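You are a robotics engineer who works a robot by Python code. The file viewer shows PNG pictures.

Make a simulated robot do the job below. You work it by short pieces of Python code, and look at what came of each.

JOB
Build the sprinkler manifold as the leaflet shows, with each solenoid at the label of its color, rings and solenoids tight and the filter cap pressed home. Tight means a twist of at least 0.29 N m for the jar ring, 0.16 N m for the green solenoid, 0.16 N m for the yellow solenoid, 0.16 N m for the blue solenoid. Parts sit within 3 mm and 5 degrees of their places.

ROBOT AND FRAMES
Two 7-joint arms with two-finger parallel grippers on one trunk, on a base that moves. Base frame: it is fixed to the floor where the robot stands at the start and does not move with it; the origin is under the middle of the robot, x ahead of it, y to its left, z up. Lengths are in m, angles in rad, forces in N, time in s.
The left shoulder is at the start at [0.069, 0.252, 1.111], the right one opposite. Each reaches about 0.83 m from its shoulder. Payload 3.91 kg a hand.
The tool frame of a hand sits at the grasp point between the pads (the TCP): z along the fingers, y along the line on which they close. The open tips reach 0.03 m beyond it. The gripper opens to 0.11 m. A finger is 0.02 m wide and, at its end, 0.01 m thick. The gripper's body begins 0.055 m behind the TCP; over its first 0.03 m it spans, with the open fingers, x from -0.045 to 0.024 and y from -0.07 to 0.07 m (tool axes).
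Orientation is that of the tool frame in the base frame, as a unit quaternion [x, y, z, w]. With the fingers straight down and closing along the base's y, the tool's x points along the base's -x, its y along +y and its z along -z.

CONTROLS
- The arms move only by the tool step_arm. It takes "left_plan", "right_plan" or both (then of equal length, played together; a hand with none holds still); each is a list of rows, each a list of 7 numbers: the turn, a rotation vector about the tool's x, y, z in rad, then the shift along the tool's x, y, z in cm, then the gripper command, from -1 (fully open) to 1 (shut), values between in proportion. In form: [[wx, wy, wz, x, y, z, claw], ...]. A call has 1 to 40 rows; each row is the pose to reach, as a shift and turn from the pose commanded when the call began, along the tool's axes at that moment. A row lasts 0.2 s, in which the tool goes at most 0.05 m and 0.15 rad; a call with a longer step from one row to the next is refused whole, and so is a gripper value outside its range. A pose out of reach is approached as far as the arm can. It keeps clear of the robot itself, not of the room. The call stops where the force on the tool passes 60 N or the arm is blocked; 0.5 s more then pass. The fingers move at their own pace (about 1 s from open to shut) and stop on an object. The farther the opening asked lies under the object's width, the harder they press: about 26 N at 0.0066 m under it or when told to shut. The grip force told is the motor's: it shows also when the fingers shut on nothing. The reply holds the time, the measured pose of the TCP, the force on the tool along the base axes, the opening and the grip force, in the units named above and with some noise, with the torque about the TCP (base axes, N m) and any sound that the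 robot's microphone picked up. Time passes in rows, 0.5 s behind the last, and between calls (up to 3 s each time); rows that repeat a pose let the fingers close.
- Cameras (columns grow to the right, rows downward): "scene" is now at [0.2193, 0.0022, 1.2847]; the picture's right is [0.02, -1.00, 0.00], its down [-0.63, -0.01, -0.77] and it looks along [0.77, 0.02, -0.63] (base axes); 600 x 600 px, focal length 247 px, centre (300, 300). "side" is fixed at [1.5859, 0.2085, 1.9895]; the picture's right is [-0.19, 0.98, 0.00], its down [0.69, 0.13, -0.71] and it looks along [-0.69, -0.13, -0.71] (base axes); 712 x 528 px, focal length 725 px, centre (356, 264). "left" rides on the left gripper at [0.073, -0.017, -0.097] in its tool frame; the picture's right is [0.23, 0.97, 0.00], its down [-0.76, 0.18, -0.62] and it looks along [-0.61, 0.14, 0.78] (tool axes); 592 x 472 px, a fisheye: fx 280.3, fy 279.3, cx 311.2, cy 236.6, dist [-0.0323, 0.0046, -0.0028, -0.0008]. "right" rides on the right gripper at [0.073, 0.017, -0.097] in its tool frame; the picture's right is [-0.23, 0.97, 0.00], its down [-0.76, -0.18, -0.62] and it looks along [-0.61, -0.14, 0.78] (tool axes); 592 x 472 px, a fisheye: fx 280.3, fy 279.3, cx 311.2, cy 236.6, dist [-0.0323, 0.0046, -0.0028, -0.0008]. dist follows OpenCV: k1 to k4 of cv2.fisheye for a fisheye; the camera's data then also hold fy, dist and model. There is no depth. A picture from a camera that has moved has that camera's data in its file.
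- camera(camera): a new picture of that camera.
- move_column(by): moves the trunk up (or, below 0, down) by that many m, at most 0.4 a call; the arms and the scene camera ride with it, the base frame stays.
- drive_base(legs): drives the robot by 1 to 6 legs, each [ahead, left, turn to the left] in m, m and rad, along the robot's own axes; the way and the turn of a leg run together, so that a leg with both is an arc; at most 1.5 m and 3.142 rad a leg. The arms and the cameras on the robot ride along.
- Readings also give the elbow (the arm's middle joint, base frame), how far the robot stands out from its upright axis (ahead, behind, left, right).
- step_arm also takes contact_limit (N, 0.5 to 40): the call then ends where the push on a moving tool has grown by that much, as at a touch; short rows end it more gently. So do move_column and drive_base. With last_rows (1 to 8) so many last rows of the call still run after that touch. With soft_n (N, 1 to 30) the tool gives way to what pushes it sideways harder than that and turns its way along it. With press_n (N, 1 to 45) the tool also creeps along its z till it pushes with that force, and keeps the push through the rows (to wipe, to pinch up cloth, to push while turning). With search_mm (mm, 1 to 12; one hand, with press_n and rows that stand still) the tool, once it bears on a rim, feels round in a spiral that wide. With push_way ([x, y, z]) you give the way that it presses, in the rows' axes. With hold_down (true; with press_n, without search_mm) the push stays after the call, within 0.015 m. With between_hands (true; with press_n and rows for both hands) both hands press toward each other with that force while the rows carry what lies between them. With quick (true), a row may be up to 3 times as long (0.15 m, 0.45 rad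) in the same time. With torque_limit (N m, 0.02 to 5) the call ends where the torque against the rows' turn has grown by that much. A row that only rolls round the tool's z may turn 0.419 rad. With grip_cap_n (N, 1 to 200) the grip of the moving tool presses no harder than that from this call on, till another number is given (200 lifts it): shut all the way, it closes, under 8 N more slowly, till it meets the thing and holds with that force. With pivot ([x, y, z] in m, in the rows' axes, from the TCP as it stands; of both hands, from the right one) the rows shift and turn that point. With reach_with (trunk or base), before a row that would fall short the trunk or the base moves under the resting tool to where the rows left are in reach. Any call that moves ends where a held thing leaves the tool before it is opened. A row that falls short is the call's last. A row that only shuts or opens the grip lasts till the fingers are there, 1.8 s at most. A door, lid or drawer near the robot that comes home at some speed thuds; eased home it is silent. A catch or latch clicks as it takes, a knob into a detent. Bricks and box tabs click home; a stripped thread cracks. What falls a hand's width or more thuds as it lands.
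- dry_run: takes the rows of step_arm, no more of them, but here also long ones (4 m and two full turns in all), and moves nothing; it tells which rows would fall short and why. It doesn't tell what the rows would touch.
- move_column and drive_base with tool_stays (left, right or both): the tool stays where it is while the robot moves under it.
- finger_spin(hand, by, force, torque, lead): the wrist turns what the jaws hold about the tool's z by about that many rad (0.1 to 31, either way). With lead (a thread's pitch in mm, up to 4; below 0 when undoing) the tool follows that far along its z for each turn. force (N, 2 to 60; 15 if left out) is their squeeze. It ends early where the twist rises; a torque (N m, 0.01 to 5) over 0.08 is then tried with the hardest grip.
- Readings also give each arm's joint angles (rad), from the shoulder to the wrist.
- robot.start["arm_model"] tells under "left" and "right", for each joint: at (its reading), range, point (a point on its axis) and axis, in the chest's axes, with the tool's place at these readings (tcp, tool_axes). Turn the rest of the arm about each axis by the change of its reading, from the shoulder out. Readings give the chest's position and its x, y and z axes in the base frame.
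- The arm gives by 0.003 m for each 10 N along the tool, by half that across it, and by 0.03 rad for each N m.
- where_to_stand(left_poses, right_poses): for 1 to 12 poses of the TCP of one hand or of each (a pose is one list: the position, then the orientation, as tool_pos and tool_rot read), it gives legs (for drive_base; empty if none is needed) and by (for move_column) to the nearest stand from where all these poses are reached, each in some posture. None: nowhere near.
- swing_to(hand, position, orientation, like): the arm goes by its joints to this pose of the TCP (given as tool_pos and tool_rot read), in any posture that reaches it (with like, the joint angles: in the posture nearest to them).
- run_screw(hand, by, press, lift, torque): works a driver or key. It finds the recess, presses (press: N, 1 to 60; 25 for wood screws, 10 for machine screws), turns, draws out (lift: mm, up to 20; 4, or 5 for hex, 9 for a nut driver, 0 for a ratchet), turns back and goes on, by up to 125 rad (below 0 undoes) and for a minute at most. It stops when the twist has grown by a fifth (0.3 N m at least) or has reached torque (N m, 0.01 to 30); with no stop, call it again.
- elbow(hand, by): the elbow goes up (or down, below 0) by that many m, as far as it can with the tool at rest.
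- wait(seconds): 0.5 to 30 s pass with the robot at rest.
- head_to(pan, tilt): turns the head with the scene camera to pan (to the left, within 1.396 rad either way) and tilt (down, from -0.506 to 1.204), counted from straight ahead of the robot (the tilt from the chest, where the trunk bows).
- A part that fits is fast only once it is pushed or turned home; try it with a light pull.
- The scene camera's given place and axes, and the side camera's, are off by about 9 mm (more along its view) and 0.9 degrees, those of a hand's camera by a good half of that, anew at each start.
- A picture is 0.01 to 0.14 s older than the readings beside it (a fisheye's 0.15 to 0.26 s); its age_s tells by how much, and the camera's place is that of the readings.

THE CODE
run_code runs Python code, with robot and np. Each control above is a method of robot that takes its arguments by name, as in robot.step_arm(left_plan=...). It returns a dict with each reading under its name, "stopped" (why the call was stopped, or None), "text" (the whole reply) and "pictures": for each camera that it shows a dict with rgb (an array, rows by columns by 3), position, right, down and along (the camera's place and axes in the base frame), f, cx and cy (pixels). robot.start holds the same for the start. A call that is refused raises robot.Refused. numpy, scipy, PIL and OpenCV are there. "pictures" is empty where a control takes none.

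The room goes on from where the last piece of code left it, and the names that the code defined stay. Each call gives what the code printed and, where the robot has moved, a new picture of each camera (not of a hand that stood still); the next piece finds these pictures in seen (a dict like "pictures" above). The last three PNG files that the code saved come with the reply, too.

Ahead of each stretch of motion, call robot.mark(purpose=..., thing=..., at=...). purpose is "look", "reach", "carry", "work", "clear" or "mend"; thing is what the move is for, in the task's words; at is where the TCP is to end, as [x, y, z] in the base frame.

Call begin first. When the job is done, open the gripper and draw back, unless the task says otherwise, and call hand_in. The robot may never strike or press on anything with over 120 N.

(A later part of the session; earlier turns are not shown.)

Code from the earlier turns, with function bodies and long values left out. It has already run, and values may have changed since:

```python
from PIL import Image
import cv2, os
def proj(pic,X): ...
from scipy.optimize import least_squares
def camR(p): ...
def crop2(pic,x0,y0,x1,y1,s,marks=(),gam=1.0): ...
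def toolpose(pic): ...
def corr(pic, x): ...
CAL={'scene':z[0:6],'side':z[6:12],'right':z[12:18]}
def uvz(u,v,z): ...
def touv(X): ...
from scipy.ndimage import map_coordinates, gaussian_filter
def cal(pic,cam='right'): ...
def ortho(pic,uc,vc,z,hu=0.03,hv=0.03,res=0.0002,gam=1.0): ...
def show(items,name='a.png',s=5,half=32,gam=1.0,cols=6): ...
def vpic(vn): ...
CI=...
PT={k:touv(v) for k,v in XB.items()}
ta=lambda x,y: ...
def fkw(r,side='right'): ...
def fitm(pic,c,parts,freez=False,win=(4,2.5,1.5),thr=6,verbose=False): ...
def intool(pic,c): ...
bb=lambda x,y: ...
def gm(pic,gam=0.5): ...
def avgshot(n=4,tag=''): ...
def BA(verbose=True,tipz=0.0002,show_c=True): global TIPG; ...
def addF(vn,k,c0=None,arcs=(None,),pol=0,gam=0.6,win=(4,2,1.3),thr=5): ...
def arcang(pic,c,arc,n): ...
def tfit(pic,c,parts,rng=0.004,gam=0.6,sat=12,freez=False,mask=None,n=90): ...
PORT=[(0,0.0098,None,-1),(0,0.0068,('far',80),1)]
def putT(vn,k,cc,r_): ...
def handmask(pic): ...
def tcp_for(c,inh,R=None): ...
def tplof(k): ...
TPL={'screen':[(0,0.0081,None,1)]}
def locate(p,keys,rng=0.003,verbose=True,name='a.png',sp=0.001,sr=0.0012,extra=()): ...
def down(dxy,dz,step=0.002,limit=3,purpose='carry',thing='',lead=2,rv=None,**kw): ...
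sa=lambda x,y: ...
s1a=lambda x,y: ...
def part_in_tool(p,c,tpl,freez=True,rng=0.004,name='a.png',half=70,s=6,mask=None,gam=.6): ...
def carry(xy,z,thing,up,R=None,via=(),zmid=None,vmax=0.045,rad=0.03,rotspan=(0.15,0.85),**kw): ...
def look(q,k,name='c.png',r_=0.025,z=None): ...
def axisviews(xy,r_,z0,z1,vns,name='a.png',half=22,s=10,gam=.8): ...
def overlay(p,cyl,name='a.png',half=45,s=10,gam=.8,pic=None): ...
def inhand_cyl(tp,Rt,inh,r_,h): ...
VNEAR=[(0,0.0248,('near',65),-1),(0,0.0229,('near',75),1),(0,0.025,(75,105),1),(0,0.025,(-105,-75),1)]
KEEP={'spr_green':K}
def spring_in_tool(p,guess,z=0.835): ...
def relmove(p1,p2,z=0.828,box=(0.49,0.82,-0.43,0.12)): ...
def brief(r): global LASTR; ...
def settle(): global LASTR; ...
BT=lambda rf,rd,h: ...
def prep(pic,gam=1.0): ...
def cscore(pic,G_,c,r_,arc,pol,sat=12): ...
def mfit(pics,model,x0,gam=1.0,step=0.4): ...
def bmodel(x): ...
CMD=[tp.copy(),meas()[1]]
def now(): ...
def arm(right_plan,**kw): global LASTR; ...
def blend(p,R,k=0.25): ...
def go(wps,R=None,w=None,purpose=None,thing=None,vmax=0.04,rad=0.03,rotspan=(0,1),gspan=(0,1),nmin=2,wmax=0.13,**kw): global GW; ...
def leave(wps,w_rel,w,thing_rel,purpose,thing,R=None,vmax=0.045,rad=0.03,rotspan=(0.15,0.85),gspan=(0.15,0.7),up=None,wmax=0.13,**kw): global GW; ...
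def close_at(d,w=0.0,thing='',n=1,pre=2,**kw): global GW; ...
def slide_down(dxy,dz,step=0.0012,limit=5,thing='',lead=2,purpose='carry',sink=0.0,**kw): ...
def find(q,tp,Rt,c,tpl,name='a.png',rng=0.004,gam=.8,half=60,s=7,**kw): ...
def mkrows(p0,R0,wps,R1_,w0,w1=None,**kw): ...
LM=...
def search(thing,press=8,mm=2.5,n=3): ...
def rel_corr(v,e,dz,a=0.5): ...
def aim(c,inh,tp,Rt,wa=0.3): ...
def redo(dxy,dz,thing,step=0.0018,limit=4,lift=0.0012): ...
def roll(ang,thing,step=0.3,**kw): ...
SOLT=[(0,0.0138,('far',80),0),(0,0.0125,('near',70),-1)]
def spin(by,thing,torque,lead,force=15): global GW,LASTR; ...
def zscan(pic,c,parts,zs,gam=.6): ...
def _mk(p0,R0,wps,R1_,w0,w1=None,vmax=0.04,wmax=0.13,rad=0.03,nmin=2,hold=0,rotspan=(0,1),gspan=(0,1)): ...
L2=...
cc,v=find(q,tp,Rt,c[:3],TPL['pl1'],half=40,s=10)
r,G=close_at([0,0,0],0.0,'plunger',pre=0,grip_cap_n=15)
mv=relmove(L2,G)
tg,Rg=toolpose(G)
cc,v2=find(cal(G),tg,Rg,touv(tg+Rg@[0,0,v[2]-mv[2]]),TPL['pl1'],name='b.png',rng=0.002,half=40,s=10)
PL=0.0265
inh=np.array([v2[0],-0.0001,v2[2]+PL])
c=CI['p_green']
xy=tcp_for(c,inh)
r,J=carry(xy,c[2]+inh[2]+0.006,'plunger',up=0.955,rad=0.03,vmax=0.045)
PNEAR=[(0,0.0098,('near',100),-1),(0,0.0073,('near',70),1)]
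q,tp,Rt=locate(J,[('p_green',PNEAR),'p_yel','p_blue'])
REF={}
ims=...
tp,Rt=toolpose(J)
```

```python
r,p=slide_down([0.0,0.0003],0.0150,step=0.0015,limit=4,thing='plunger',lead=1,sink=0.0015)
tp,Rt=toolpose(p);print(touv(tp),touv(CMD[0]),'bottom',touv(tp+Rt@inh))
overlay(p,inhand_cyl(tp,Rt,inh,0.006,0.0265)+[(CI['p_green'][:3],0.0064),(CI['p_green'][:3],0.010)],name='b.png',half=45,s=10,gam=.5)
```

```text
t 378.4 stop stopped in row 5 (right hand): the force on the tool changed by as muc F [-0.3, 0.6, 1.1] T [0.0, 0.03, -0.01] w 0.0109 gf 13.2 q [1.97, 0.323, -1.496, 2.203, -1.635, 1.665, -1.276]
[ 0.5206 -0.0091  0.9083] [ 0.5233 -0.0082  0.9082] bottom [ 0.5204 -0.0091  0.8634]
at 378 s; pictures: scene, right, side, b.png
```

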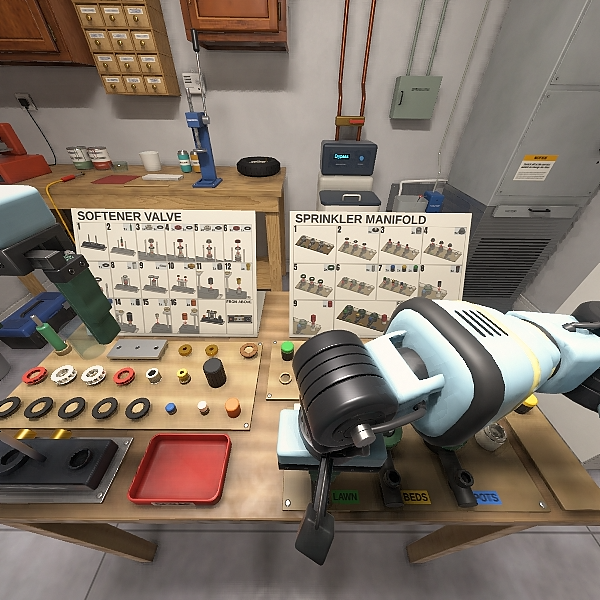

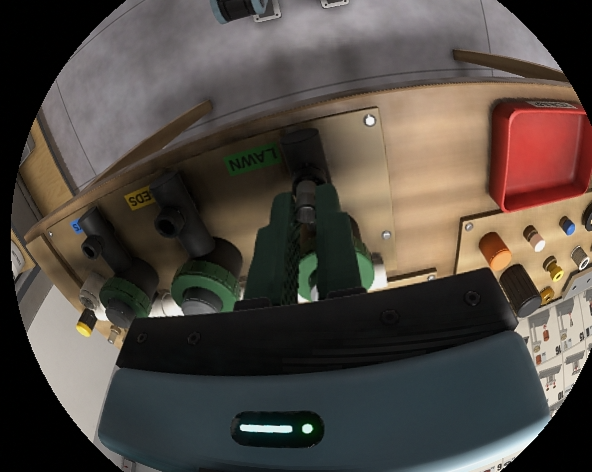

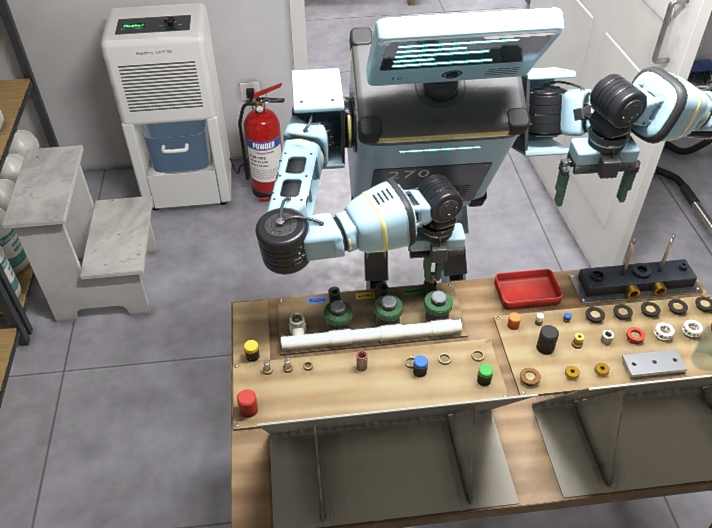

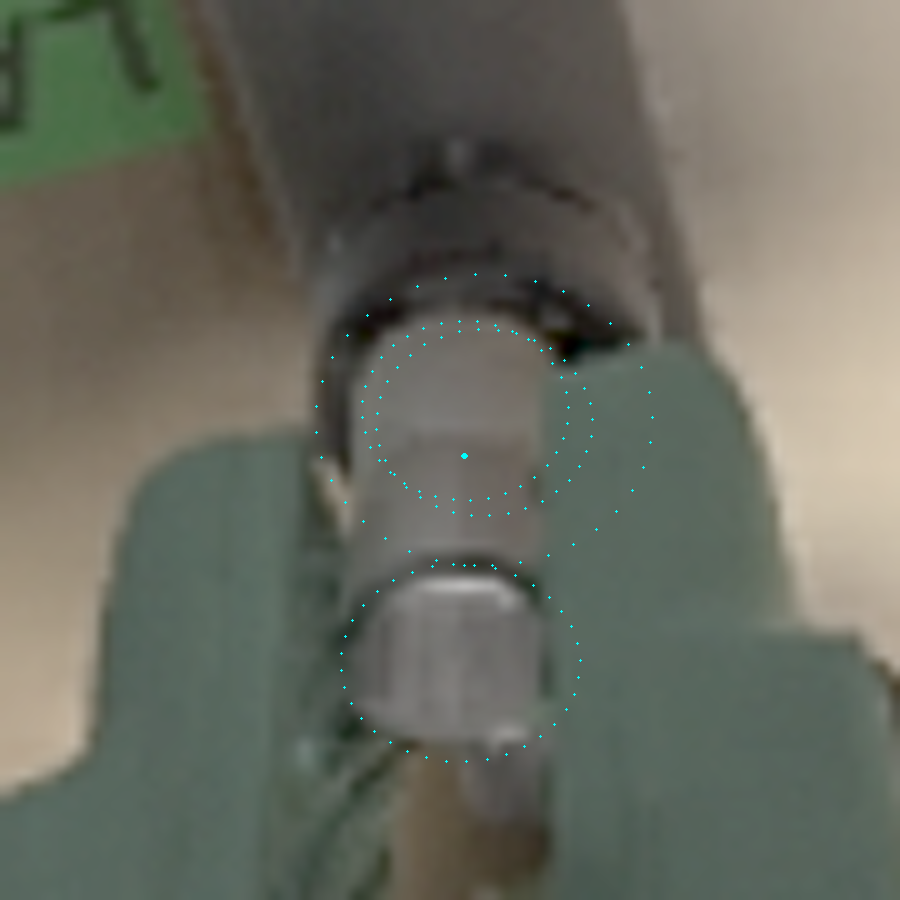

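```python
K=p
print({k:(type(v),) for k,v in REF.items()})
for k,q in REF.items():
    q=q[0] if isinstance(q,tuple) else q
    print(k,touv(q['position']))
ims=[]
for k in ['spr_green','bon_green','H','I']:
    q=REF[k];q=q[0] if isinstance(q,tuple) else q
    ims.append(ortho(q,0.53,-0.06,0.822,0.05,0.14,0.0003,gam=.6))
ims.append(ortho(cal(K),0.53,-0.06,0.822,0.05,0.14,0.0003,gam=.6))
Image.fromarray(np.vstack(ims)).save('a.png')
```

```text
{'spr_green': (<class 'dict'>,), 'bon_green': (<class 'dict'>,), 'spr_yel': (<class 'dict'>,), 'bon_yel': (<class 'dict'>,), 'spr_blue': (<class 'dict'>,), 'bon_blue': (<class 'dict'>,), 'H': (<class 'dict'>,), 'I': (<class 'dict'>,)}
spr_green [0.512  0.0132 1.0023]
bon_green [0.5114 0.0121 1.0287]
spr_yel [ 0.5173 -0.092   1.0205]
bon_yel [ 0.5163 -0.0929  1.0249]
spr_blue [ 0.5226 -0.1948  1.0153]
bon_blue [ 0.5163 -0.1977  1.0262]
H [ 0.5194 -0.1987  1.037 ]
I [ 0.5443 -0.1205  1.1631]
at 378 s; pictures: a.png
```

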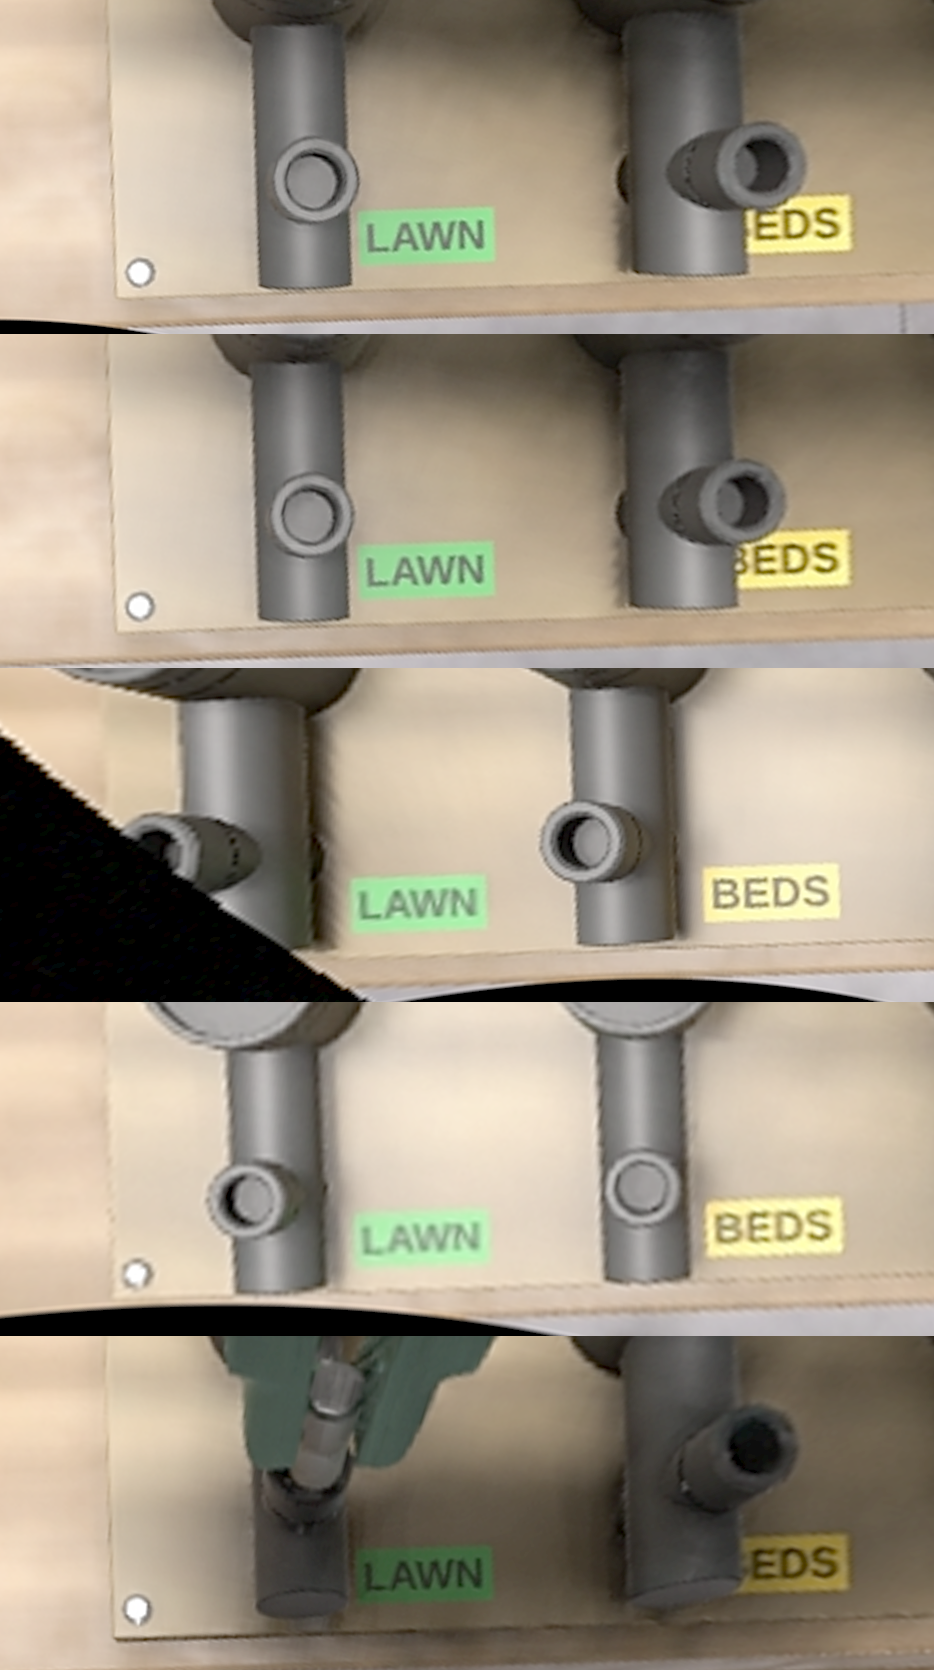

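```python
def hp(im,s=8):
    g=np.log(im.astype(np.float32).mean(-1)+8);return g-gaussian_filter(g,s)
def pmatch(T,pic,c,h,rng=0.004,res=0.0002,s=8):
    I=hp(ortho(pic,c[0],c[1],c[2],h[0]+rng+0.002,h[1]+rng+0.002,res),s);m=int(round(0.002/res));I=I[m:-m,m:-m]
    M=cv2.matchTemplate(I,T,cv2.TM_CCOEFF_NORMED);i,j=np.unravel_index(M.argmax(),M.shape);di=dj=0
    if 0<i<M.shape[0]-1 and 0<j<M.shape[1]-1:
        di=.5*(M[i-1,j]-M[i+1,j])/(M[i-1,j]-2*M[i,j]+M[i+1,j]);dj=.5*(M[i,j-1]-M[i,j+1])/(M[i,j-1]-2*M[i,j]+M[i,j+1])
    return np.array([c[0]-(i+di-(M.shape[0]-1)/2)*res,c[1]-(j+dj-(M.shape[1]-1)/2)*res,c[2]]),float(M.max())
def ptpl(pic,c,h,res=0.0002,s=8):
    T=hp(ortho(pic,c[0],c[1],c[2],h[0]+0.002,h[1]+0.002,res),s);m=int(round(0.002/res));return T[m:-m,m:-m].copy()
def triang(obs):
    A_=np.zeros((3,3));b=np.zeros(3)
    for o,X in obs:
        d=(X-o)/np.linalg.norm(X-o);P=(np.eye(3)-np.outer(d,d))/np.linalg.norm(X-o)**2;A_+=P;b+=P@o
    X0=np.linalg.solve(A_,b);return X0,[float(np.linalg.norm(np.cross(X0-o,(X-o)/np.linalg.norm(X-o)))*1e3) for o,X in obs]
LM={}
def mklm(name,c,h,ref,views,thr=0.6):
    c=np.array(c,float)
    for it in range(3):
        T=ptpl(REF[ref],c,h);obs=[];ks=[]
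        for k in views:
            cc,sc=pmatch(T,REF[k],c,h)
            if sc>thr: obs.append((REF[k]['position'],uvz(*cc)));ks.append((k,round(sc,2)))
        X,res=triang(obs);t=touv(X)
        # keep the template centre on the reference ray
        o=REF[ref]['position'];d=uvz(*c)-o;cref=touv(o+d*(t[2]-o[2])/d[2]);c=cref
    LM[name]=dict(c=t,h=h,T=ptpl(REF[ref],cref,h));print(name,t,list(zip(ks,np.round(res,2))))
allv=list(REF.keys())
mklm('LAWN',[0.509,-0.0505,0.825],(0.0065,0.016),'bon_green',allv)
mklm('BEDS',[0.5125,-0.158,0.825],(0.0065,0.014),'bon_yel',allv)
mklm('POTS',[0.5155,-0.263,0.825],(0.0065,0.014),'bon_blue',allv)
mklm('scr5',[0.4985,0.038,0.826],(0.006,0.006),'bon_green',['spr_green','bon_green','spr_yel','bon_yel','I'])
mklm('scr1',[0.5985,0.041,0.826],(0.006,0.006),'bon_green',['spr_green','bon_green','I'])
mklm('scr2',[0.51,-0.336,0.826],(0.006,0.006),'bon_blue',['spr_blue','bon_blue','H','I','bon_yel','spr_yel'])
tiles=[cv2.normalize(v['T'],None,0,255,cv2.NORM_MINMAX).astype(np.uint8) for v in LM.values()]
Hh=max(t.shape[0] for t in tiles);Image.fromarray(np.hstack([np.pad(t,((0,Hh-t.shape[0]),(0,4))) for t in tiles])).save('a.png')
```

```text
LAWN [ 0.5092 -0.0507  0.8242] [(('spr_green', 0.96), np.float64(0.1)), (('bon_green', 1.0), np.float64(0.21)), (('spr_yel', 0.97), np.float64(0.1)), (('bon_yel', 0.97), np.float64(0.19)), (('spr_blue', 0.93), np.float64(0.33)), (('bon_blue', 0.93), np.float64(0.24)), (('H', 0.93), np.float64(0.12)), (('I', 0.88), np.float64(0.22))]
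BEDS [ 0.5127 -0.1579  0.8247] [(('spr_green', 0.92), np.float64(0.04)), (('bon_green', 0.93), np.float64(0.18)), (('spr_yel', 0.97), np.float64(0.17)), (('bon_yel', 1.0), np.float64(0.25)), (('spr_blue', 0.97), np.float64(0.12)), (('bon_blue', 0.96), np.float64(0.08)), (('H', 0.97), np.float64(0.15)), (('I', 0.9), np.float64(0.26))]
POTS [ 0.5155 -0.2629  0.825 ] [(('spr_yel', 0.94), np.float64(0.16)), (('bon_yel', 0.94), np.float64(0.3)), (('spr_blue', 0.98), np.float64(0.03)), (('bon_blue', 1.0), np.float64(0.04)), (('H', 0.98), np.float64(0.18)), (('I', 0.92), np.float64(0.5))]
scr5 [0.4985 0.0381 0.8248] [(('spr_green', 0.96), np.float64(0.1)), (('bon_green', 1.0), np.float64(0.11)), (('spr_yel', 0.79), np.float64(0.16)), (('bon_yel', 0.79), np.float64(0.01)), (('I', 0.86), np.float64(0.3))]
scr1 [0.5992 0.0412 0.8244] [(('spr_green', 0.93), np.float64(0.02)), (('bon_green', 1.0), np.float64(0.02))]
scr2 [ 0.5101 -0.3363  0.8256] [(('spr_blue', 0.92), np.float64(0.08)), (('bon_blue', 1.0), np.float64(0.1)), (('H', 0.94), np.float64(0.31)), (('I', 0.82), np.float64(0.67)), (('bon_yel', 0.76), np.float64(0.41)), (('spr_yel', 0.72), np.float64(0.1))]
at 378 s; pictures: a.png
```

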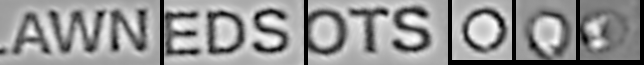

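```python
def loc2(p,lms=None,keys=(),verbose=True,sp=0.0012,sr=0.0015,thr=0.62,rng=0.005):
    pic=cal(p);ob=[]
    for k in (lms or LM.keys()):
        L=LM[k];px=proj(pic,uvz(*L['c']))[0]
        if not(5<px[0]<587 and 5<px[1]<467): continue
        cc,sc=pmatch(L['T'],pic,L['c'],L['h'],rng=rng)
        if sc>thr: ob.append((k,uvz(*L['c']),proj(pic,uvz(*cc))[0],sc))
    for k in keys:
        tpl=tplof(k) if isinstance(k,str) else k[1];k=k if isinstance(k,str) else k[0]
        cc,it,sc0=tfit(pic,CI[k][:3],tpl,rng=0.003);ob.append((k,uvz(*CI[k][:3]),proj(pic,uvz(*cc))[0],sc0))
    def f(x):
        q=corr(p,CAL['right']+x)
        return np.r_[np.concatenate([(proj(q,X)[0]-uv)/0.3 for k,X,uv,_ in ob]),x[:3]/sp,x[3:]/sr]
    s=least_squares(f,np.zeros(6),loss='soft_l1',x_scale=1e-3);x=s.x
    q=corr(p,CAL['right']+x)
    q0=cal(p);tp,Rt=toolpose(p);dR=camR(q)@camR(q0).T;Rt2=dR@Rt;tp2=q['position']+dR@(tp-q0['position'])
    if verbose: print('  loc2: tool shift mm',np.round(touv(tp2-tp)*1e3,2),'rot',np.round(x[3:]*1e3,1),[(k,round(sc0,2),np.round(s.fun[2*i:2*i+2]*.3,1).tolist()) for i,(k,_,_,sc0) in enumerate(ob)])
    return q,tp2,Rt2
for nm,pp in (('J',J),('K',K)):
    q,tp,Rt=loc2(pp);print(nm,touv(tp),'bottom',touv(tp+Rt@inh),'tilt',np.round(Rt[:2,2],4))
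inh2=inh+[0.0005,-0.0004,0]
overlay(K,inhand_cyl(tp,Rt,inh2,0.006,0.0265)+[(CI['p_green'][:3],0.0064),(CI['p_green'][:3],0.010)],name='b.png',half=40,s=12,gam=.45,pic=q)
overlay(K,[(CI['p_green'][:3],0.0001)],name='a.png',half=40,s=12,gam=.45,pic=q)
print(touv(tp+Rt@inh2)-CI['p_green'][:3])
```

```text
loc2: tool shift mm [1.35 0.47 0.28] rot [-0.2 -0.8  3.7] [('LAWN', 0.94, [0.2, 0.0]), ('BEDS', 0.92, [-0.2, -0.2]), ('scr5', 0.9, [0.2, 0.1]), ('scr1', 0.8, [-0.4, 0.0])]
J [ 0.5221 -0.0091  0.9118] bottom [ 0.5219 -0.0091  0.8669] tilt [0.0005 0.0021]
  loc2: tool shift mm [ 1.59 -0.53 -0.48] rot [-0.3  0.2 -2. ] [('LAWN', 0.95, [0.1, 0.2]), ('BEDS', 0.93, [0.0, 0.2]), ('scr5', 0.89, [-0.1, -0.2]), ('scr1', 0.77, [-0.0, -0.1])]
K [ 0.5221 -0.0096  0.9078] bottom [ 0.522  -0.0097  0.8629] tilt [0.0015 0.0011]
[-0.0015 -0.0015  0.0025]
at 378 s; pictures: b.png, a.png
```

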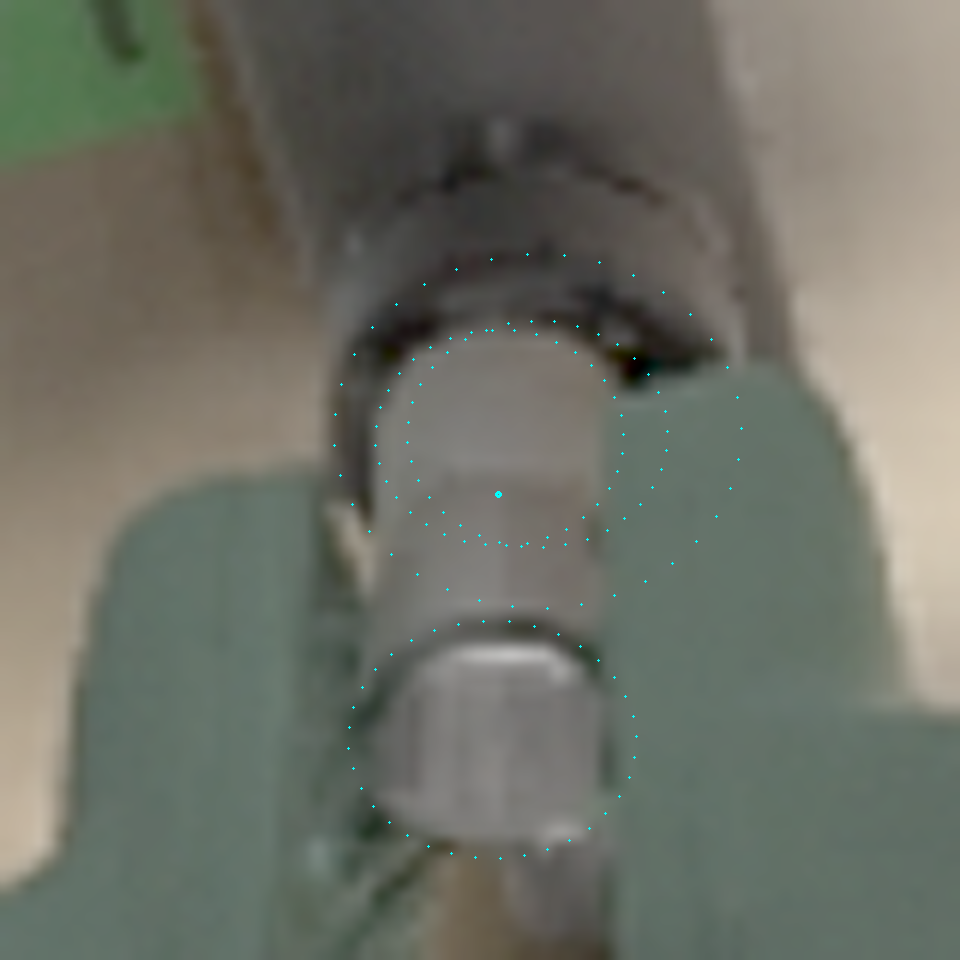

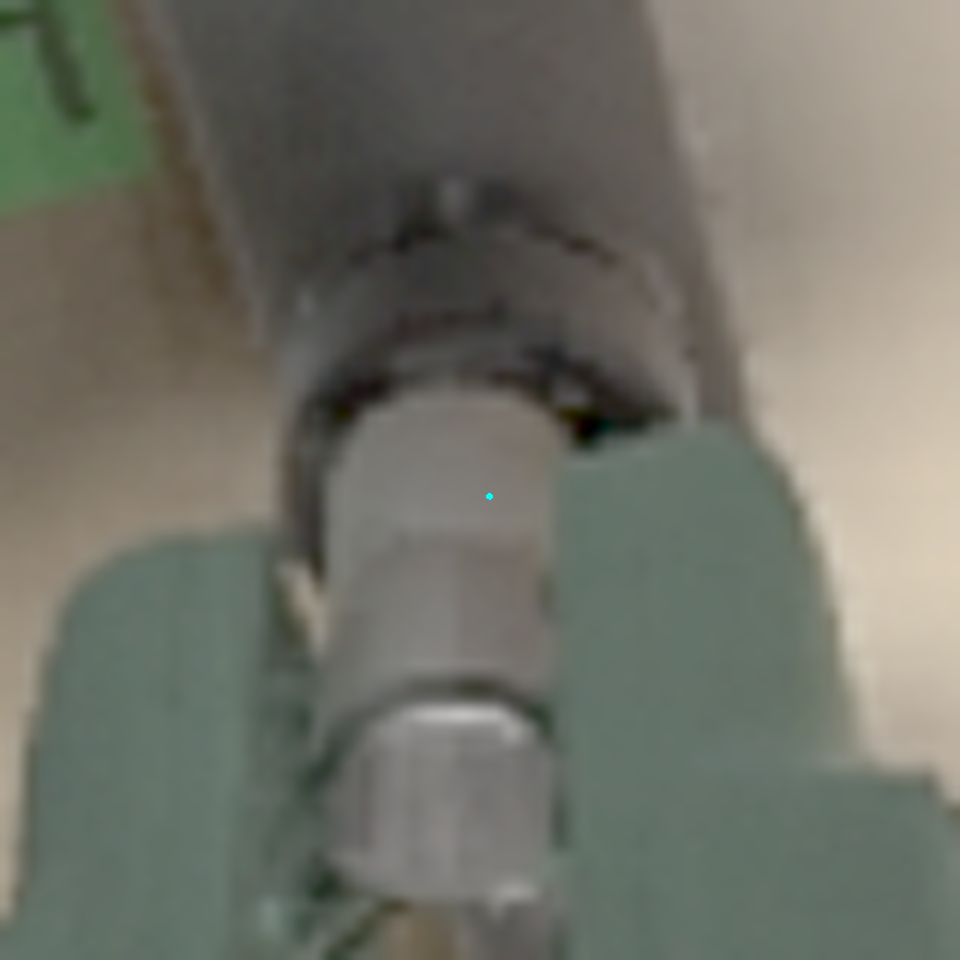

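```python
inh=np.array([0.0002,-0.0004,0.0472])
r,p=redo([0.0008,0.0012],0.0095,'plunger',step=0.0016,limit=4)
q,tp,Rt=loc2(p);print(touv(tp),touv(CMD[0]),'bottom-port',touv(tp+Rt@inh)-CI['p_green'][:3])
overlay(p,inhand_cyl(tp,Rt,inh,0.006,0.0287)+[(CI['p_green'][:3],0.0064),(CI['p_green'][:3],0.010)],name='b.png',half=40,s=12,gam=.45,pic=q)
```

```text
t 380.3 stop None F [0.0, 0.0, -0.4] T [0.03, 0.01, -0.02] w 0.0109 gf 13.7 q [1.957, 0.319, -1.513, 2.192, -1.66, 1.655, -1.283]
  loc2: tool shift mm [ 1.26  0.08 -0.28] rot [-0.1  0.  -1.8] [('LAWN', 0.95, [0.1, 0.1]), ('BEDS', 0.93, [-0.0, 0.2]), ('scr5', 0.88, [0.0, -0.1]), ('scr1', 0.78, [-0.1, -0.2])]
[ 0.524  -0.0081  0.9001] [ 0.5241 -0.007   0.8987] bottom-port [ 0.0008  0.0001 -0.0075]
at 380 s; pictures: scene, right, side, b.png
```

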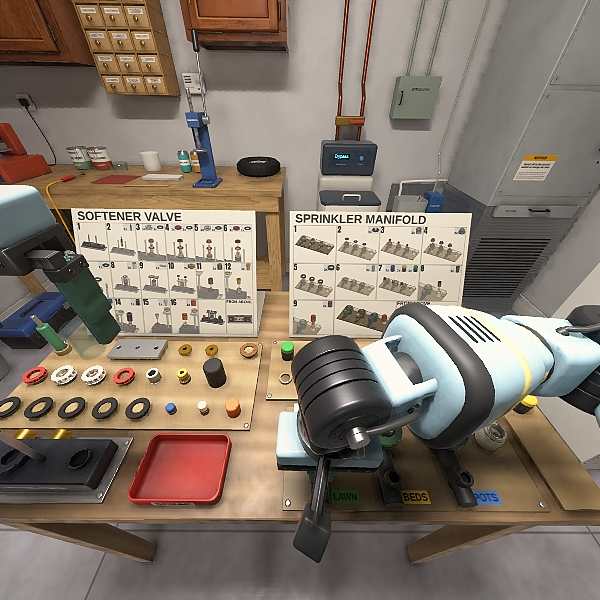

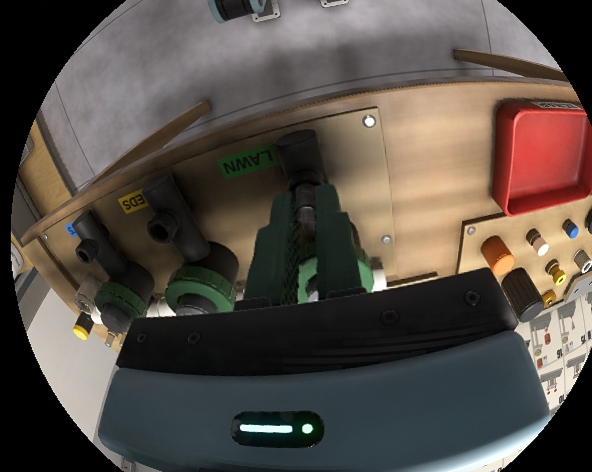

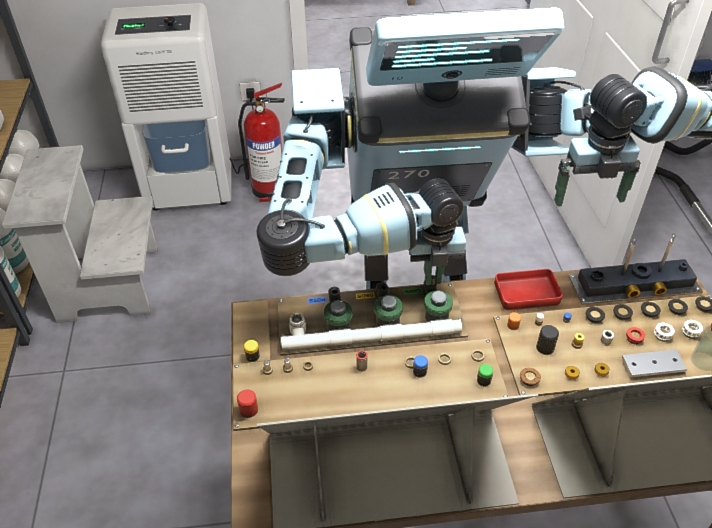

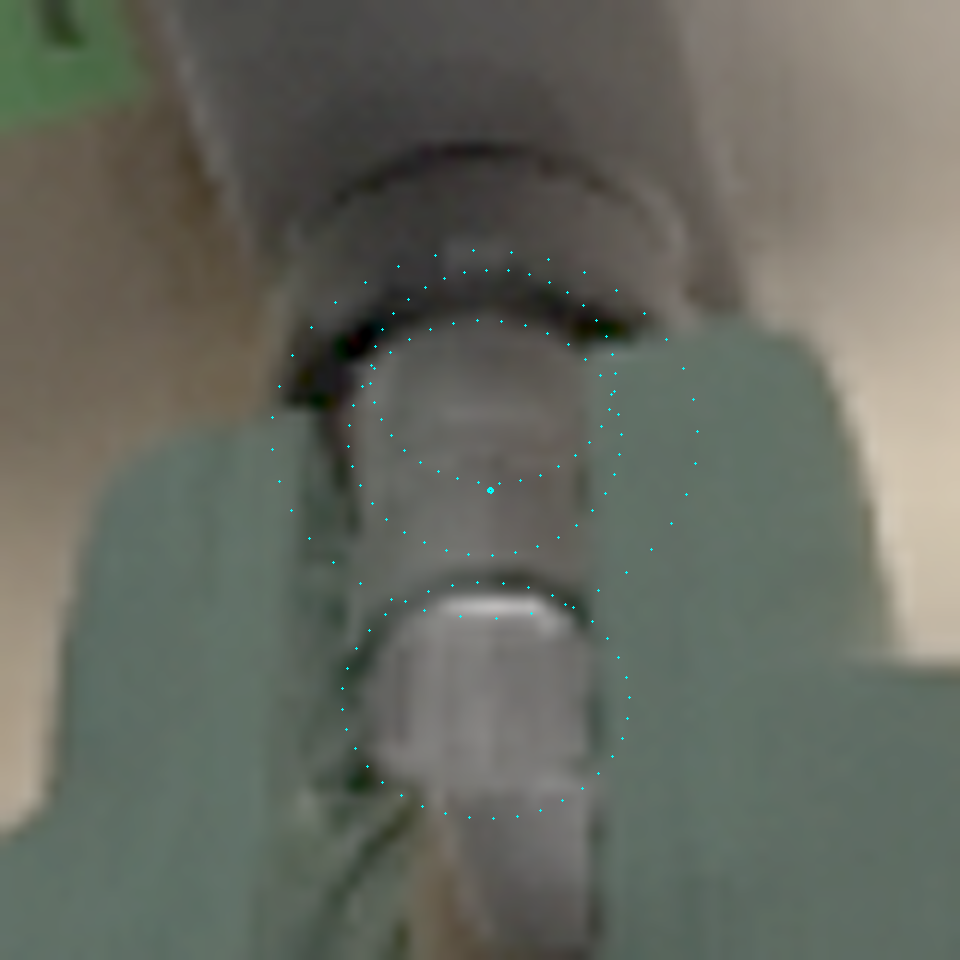

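```python
r,p=slide_down([0,0],0.004,step=0.001,limit=3,thing='plunger',lead=0)
q,tp,Rt=loc2(p);print(touv(tp),touv(CMD[0]),'bottom-port',touv(tp+Rt@inh)-CI['p_green'][:3])
```

```text
t 381.7 stop stopped in row 4 (right hand): the force on the tool changed by as muc F [0.8, -0.1, 0.4] T [0.0, -0.02, 0.02] w 0.0109 gf 12.6 q [1.953, 0.321, -1.517, 2.194, -1.665, 1.653, -1.283]
  loc2: tool shift mm [-0.69 -0.66 -1.02] rot [ 0.3  0.1 -2.4] [('LAWN', 0.95, [-0.0, 0.1]), ('BEDS', 0.93, [0.0, 0.1]), ('scr5', 0.92, [-0.0, -0.1]), ('scr1', 0.75, [0.0, -0.2])]
[ 0.5236 -0.0083  0.8967] [ 0.5241 -0.007   0.8974] bottom-port [ 0.0005 -0.0002 -0.011 ]
at 382 s; pictures: scene, side
```

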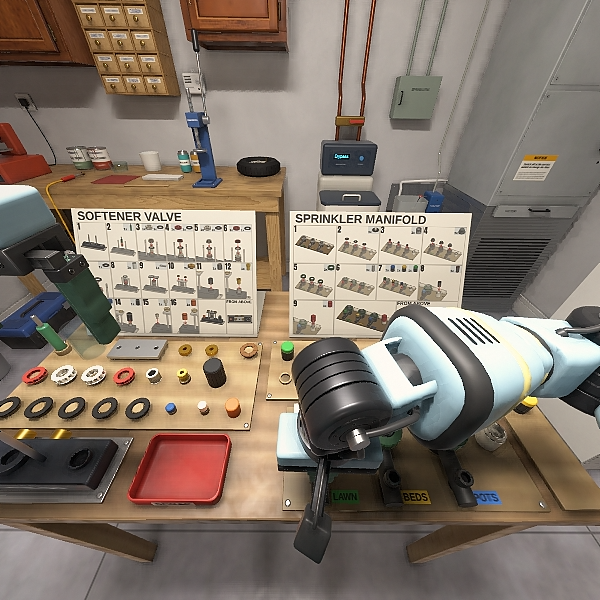

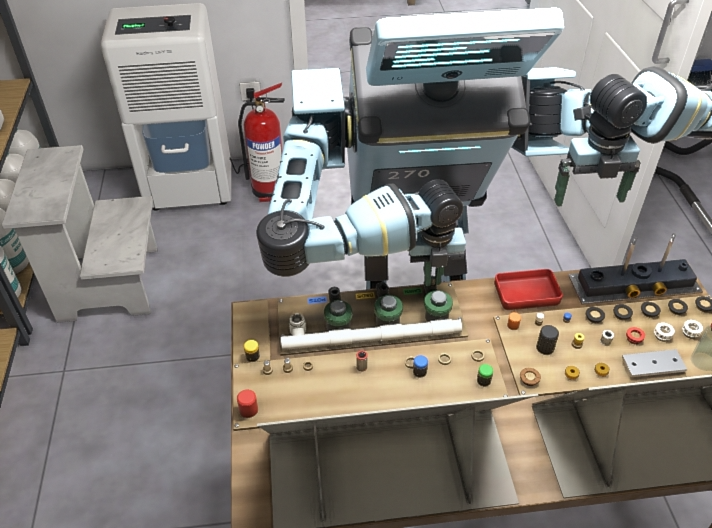

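```python
print(touv(toolpose(KEEP['pl1'])[0]))
c=CI['pl2']
r,p=leave([[c[0],c[1],0.935],[c[0],c[1],0.872]],0.026,0.026,'plunger','reach','plunger',up=0.935)
KEEP['pl2']=p
q,tp,Rt=cal(p),*toolpose(p)
cc,v=find(q,tp,Rt,c[:3],TPL['pl2'],half=40,s=10)
print(touv(tp),touv(CMD[0]))
```

```text
[ 0.696  -0.2838  0.8731]
t 382.2 stop None F [0.3, 0.6, -0.8] T [0.02, 0.02, -0.03] w 0.0258 gf 0.0 q [1.953, 0.321, -1.517, 2.194, -1.665, 1.653, -1.283]
t 385.6 stop None F [0.0, -0.4, -0.1] T [-0.02, -0.01, 0.01] w 0.0258 gf 0.1 q [1.866, 1.051, -1.421, 1.787, -1.684, 1.555, -2.421]
   part [ 0.6974 -0.3248  0.8532] in tool mm [-0.59  0.43 18.72] score 1.12
[ 0.6968 -0.3252  0.8719] [ 0.697  -0.3243  0.872 ]
at 386 s; pictures: scene, right, side, a.png
```

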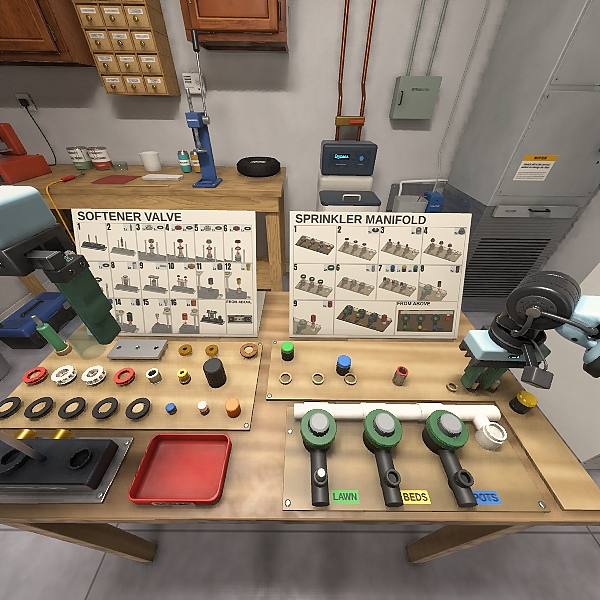

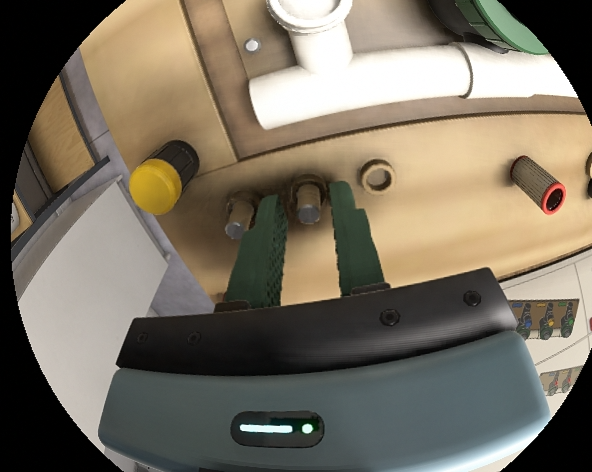

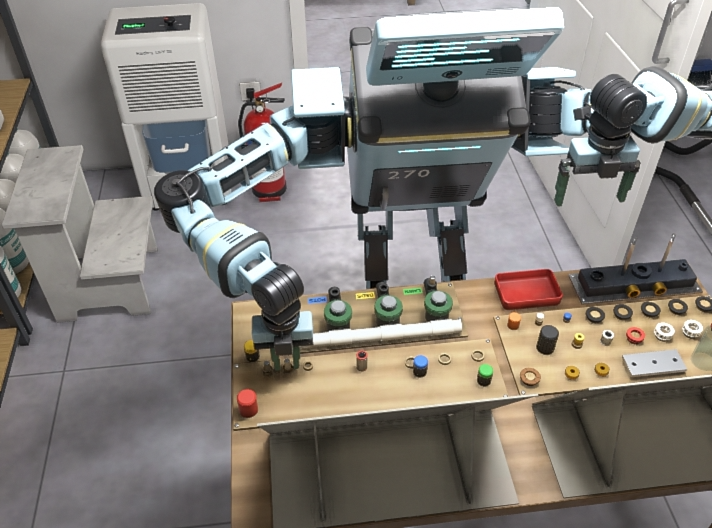

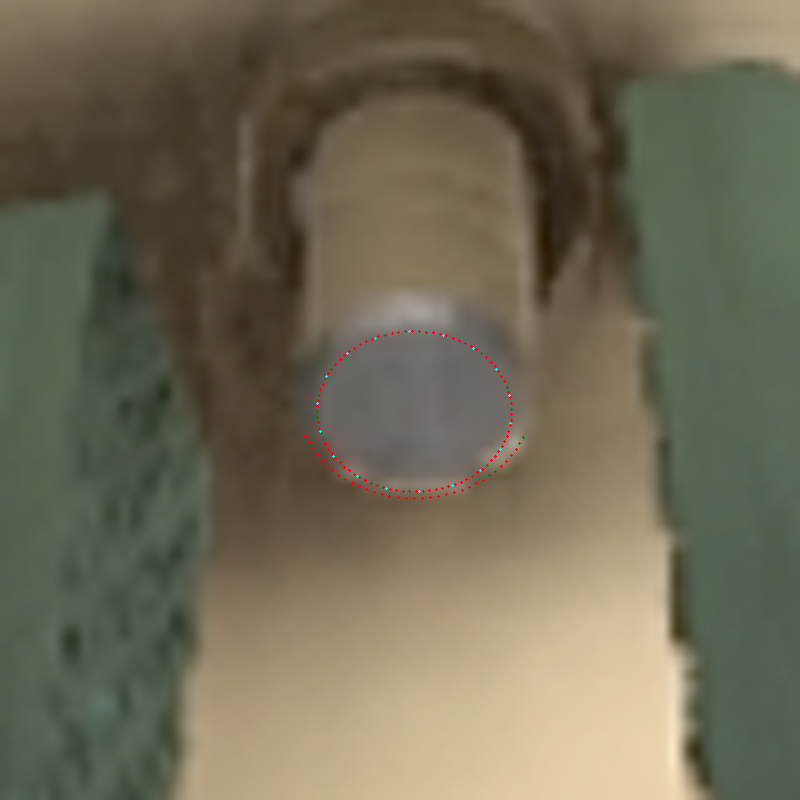

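```python
r,G=close_at([0,0,0],0.0,'plunger',pre=0,grip_cap_n=15)
tp,Rt=toolpose(G)
ia=np.array([0.0002,-0.0004,0.0472])
its=[]
for pp in (KEEP['pl_green'],G):
    tp,Rt=toolpose(pp);cyl=inhand_cyl(tp,Rt,ia,0.006,0.0287);cs=[([cyl[0][0][0],cyl[0][0][1],np.mean([x[0][2] for x in cyl])],0.0001)]+list(cyl);its.append((cal(pp),cs,None))
show(its,name='a.png',half=35,s=10,gam=.6)
print(touv(tp))
```

```text
t 387.4 stop None F [-0.4, 0.6, -0.7] T [0.04, -0.01, 0.02] w 0.0109 gf 12.9 q [1.866, 1.052, -1.419, 1.789, -1.684, 1.555, -2.412]
[ 0.6963 -0.3259  0.8716]
at 387 s; pictures: scene, right, side, a.png
```

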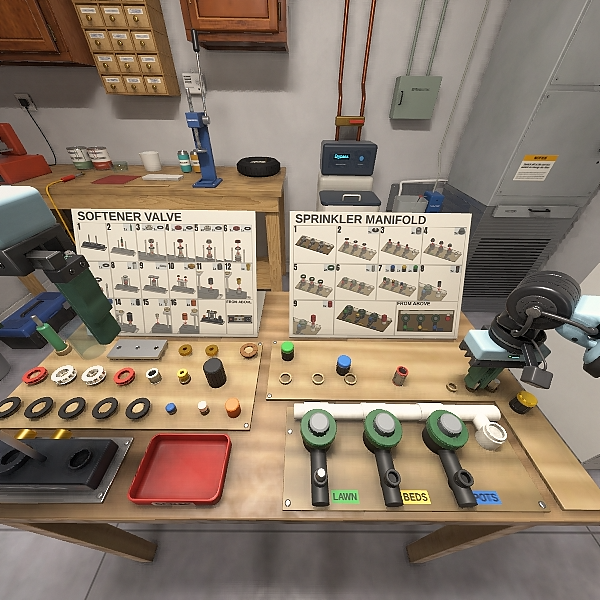

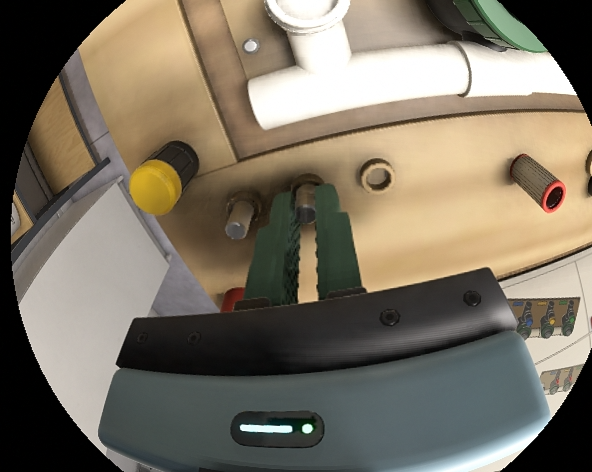

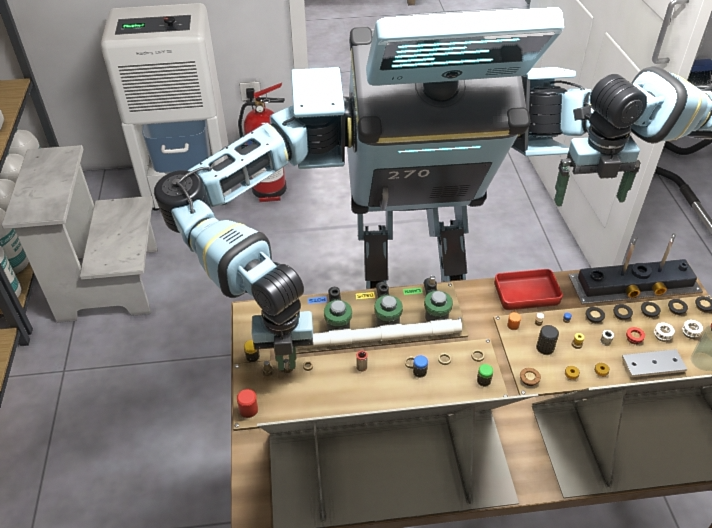

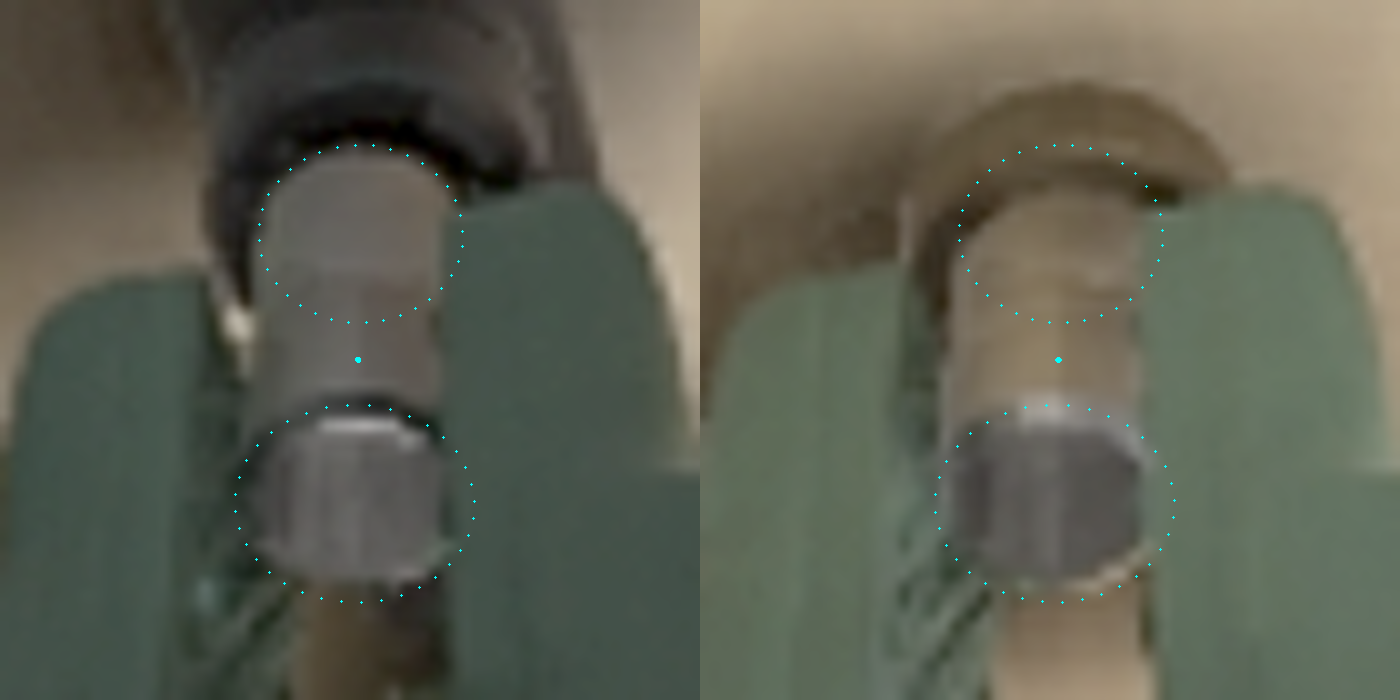

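```python
inh=np.array([0.0006,-0.0003,0.0470])
c=CI['p_yel'];xy=tcp_for(c,inh)+[0.0003,0.0005]
r,p=carry(xy,c[2]+inh[2]+0.005,'plunger',up=0.955)
KEEP['pl_yel']=p
q,tp,Rt=loc2(p);print(touv(tp),touv(CMD[0]),'bottom-port',touv(tp+Rt@inh)-c[:3],'cmd',touv(CMD[0]+CMD[1]@inh)-c[:3])
overlay(p,inhand_cyl(tp,Rt,inh,0.006,0.0287)+[(c[:3],0.0064),(c[:3],0.010)],name='b.png',half=40,s=12,gam=.45,pic=q)
```

```text
t 390.3 stop None F [-0.2, -0.3, -0.2] T [-0.03, 0.02, -0.02] w 0.0109 gf 13.6 q [1.953, 0.688, -1.459, 2.395, -1.618, 1.663, -1.442]
  loc2: tool shift mm [ 0.62 -0.91 -0.36] rot [-0.3  0.2 -1.6] [('LAWN', 0.96, [-0.1, -0.0]), ('BEDS', 0.94, [0.1, 0.1]), ('POTS', 0.93, [0.0, 0.1]), ('scr5', 0.78, [0.0, -0.1])]
[ 0.5262 -0.1144  0.9104] [ 0.5272 -0.1129  0.9124] bottom-port [-0.0007 -0.001   0.003 ] cmd [0.0003 0.0005 0.005 ]
at 391 s; pictures: scene, right, side, b.png
```

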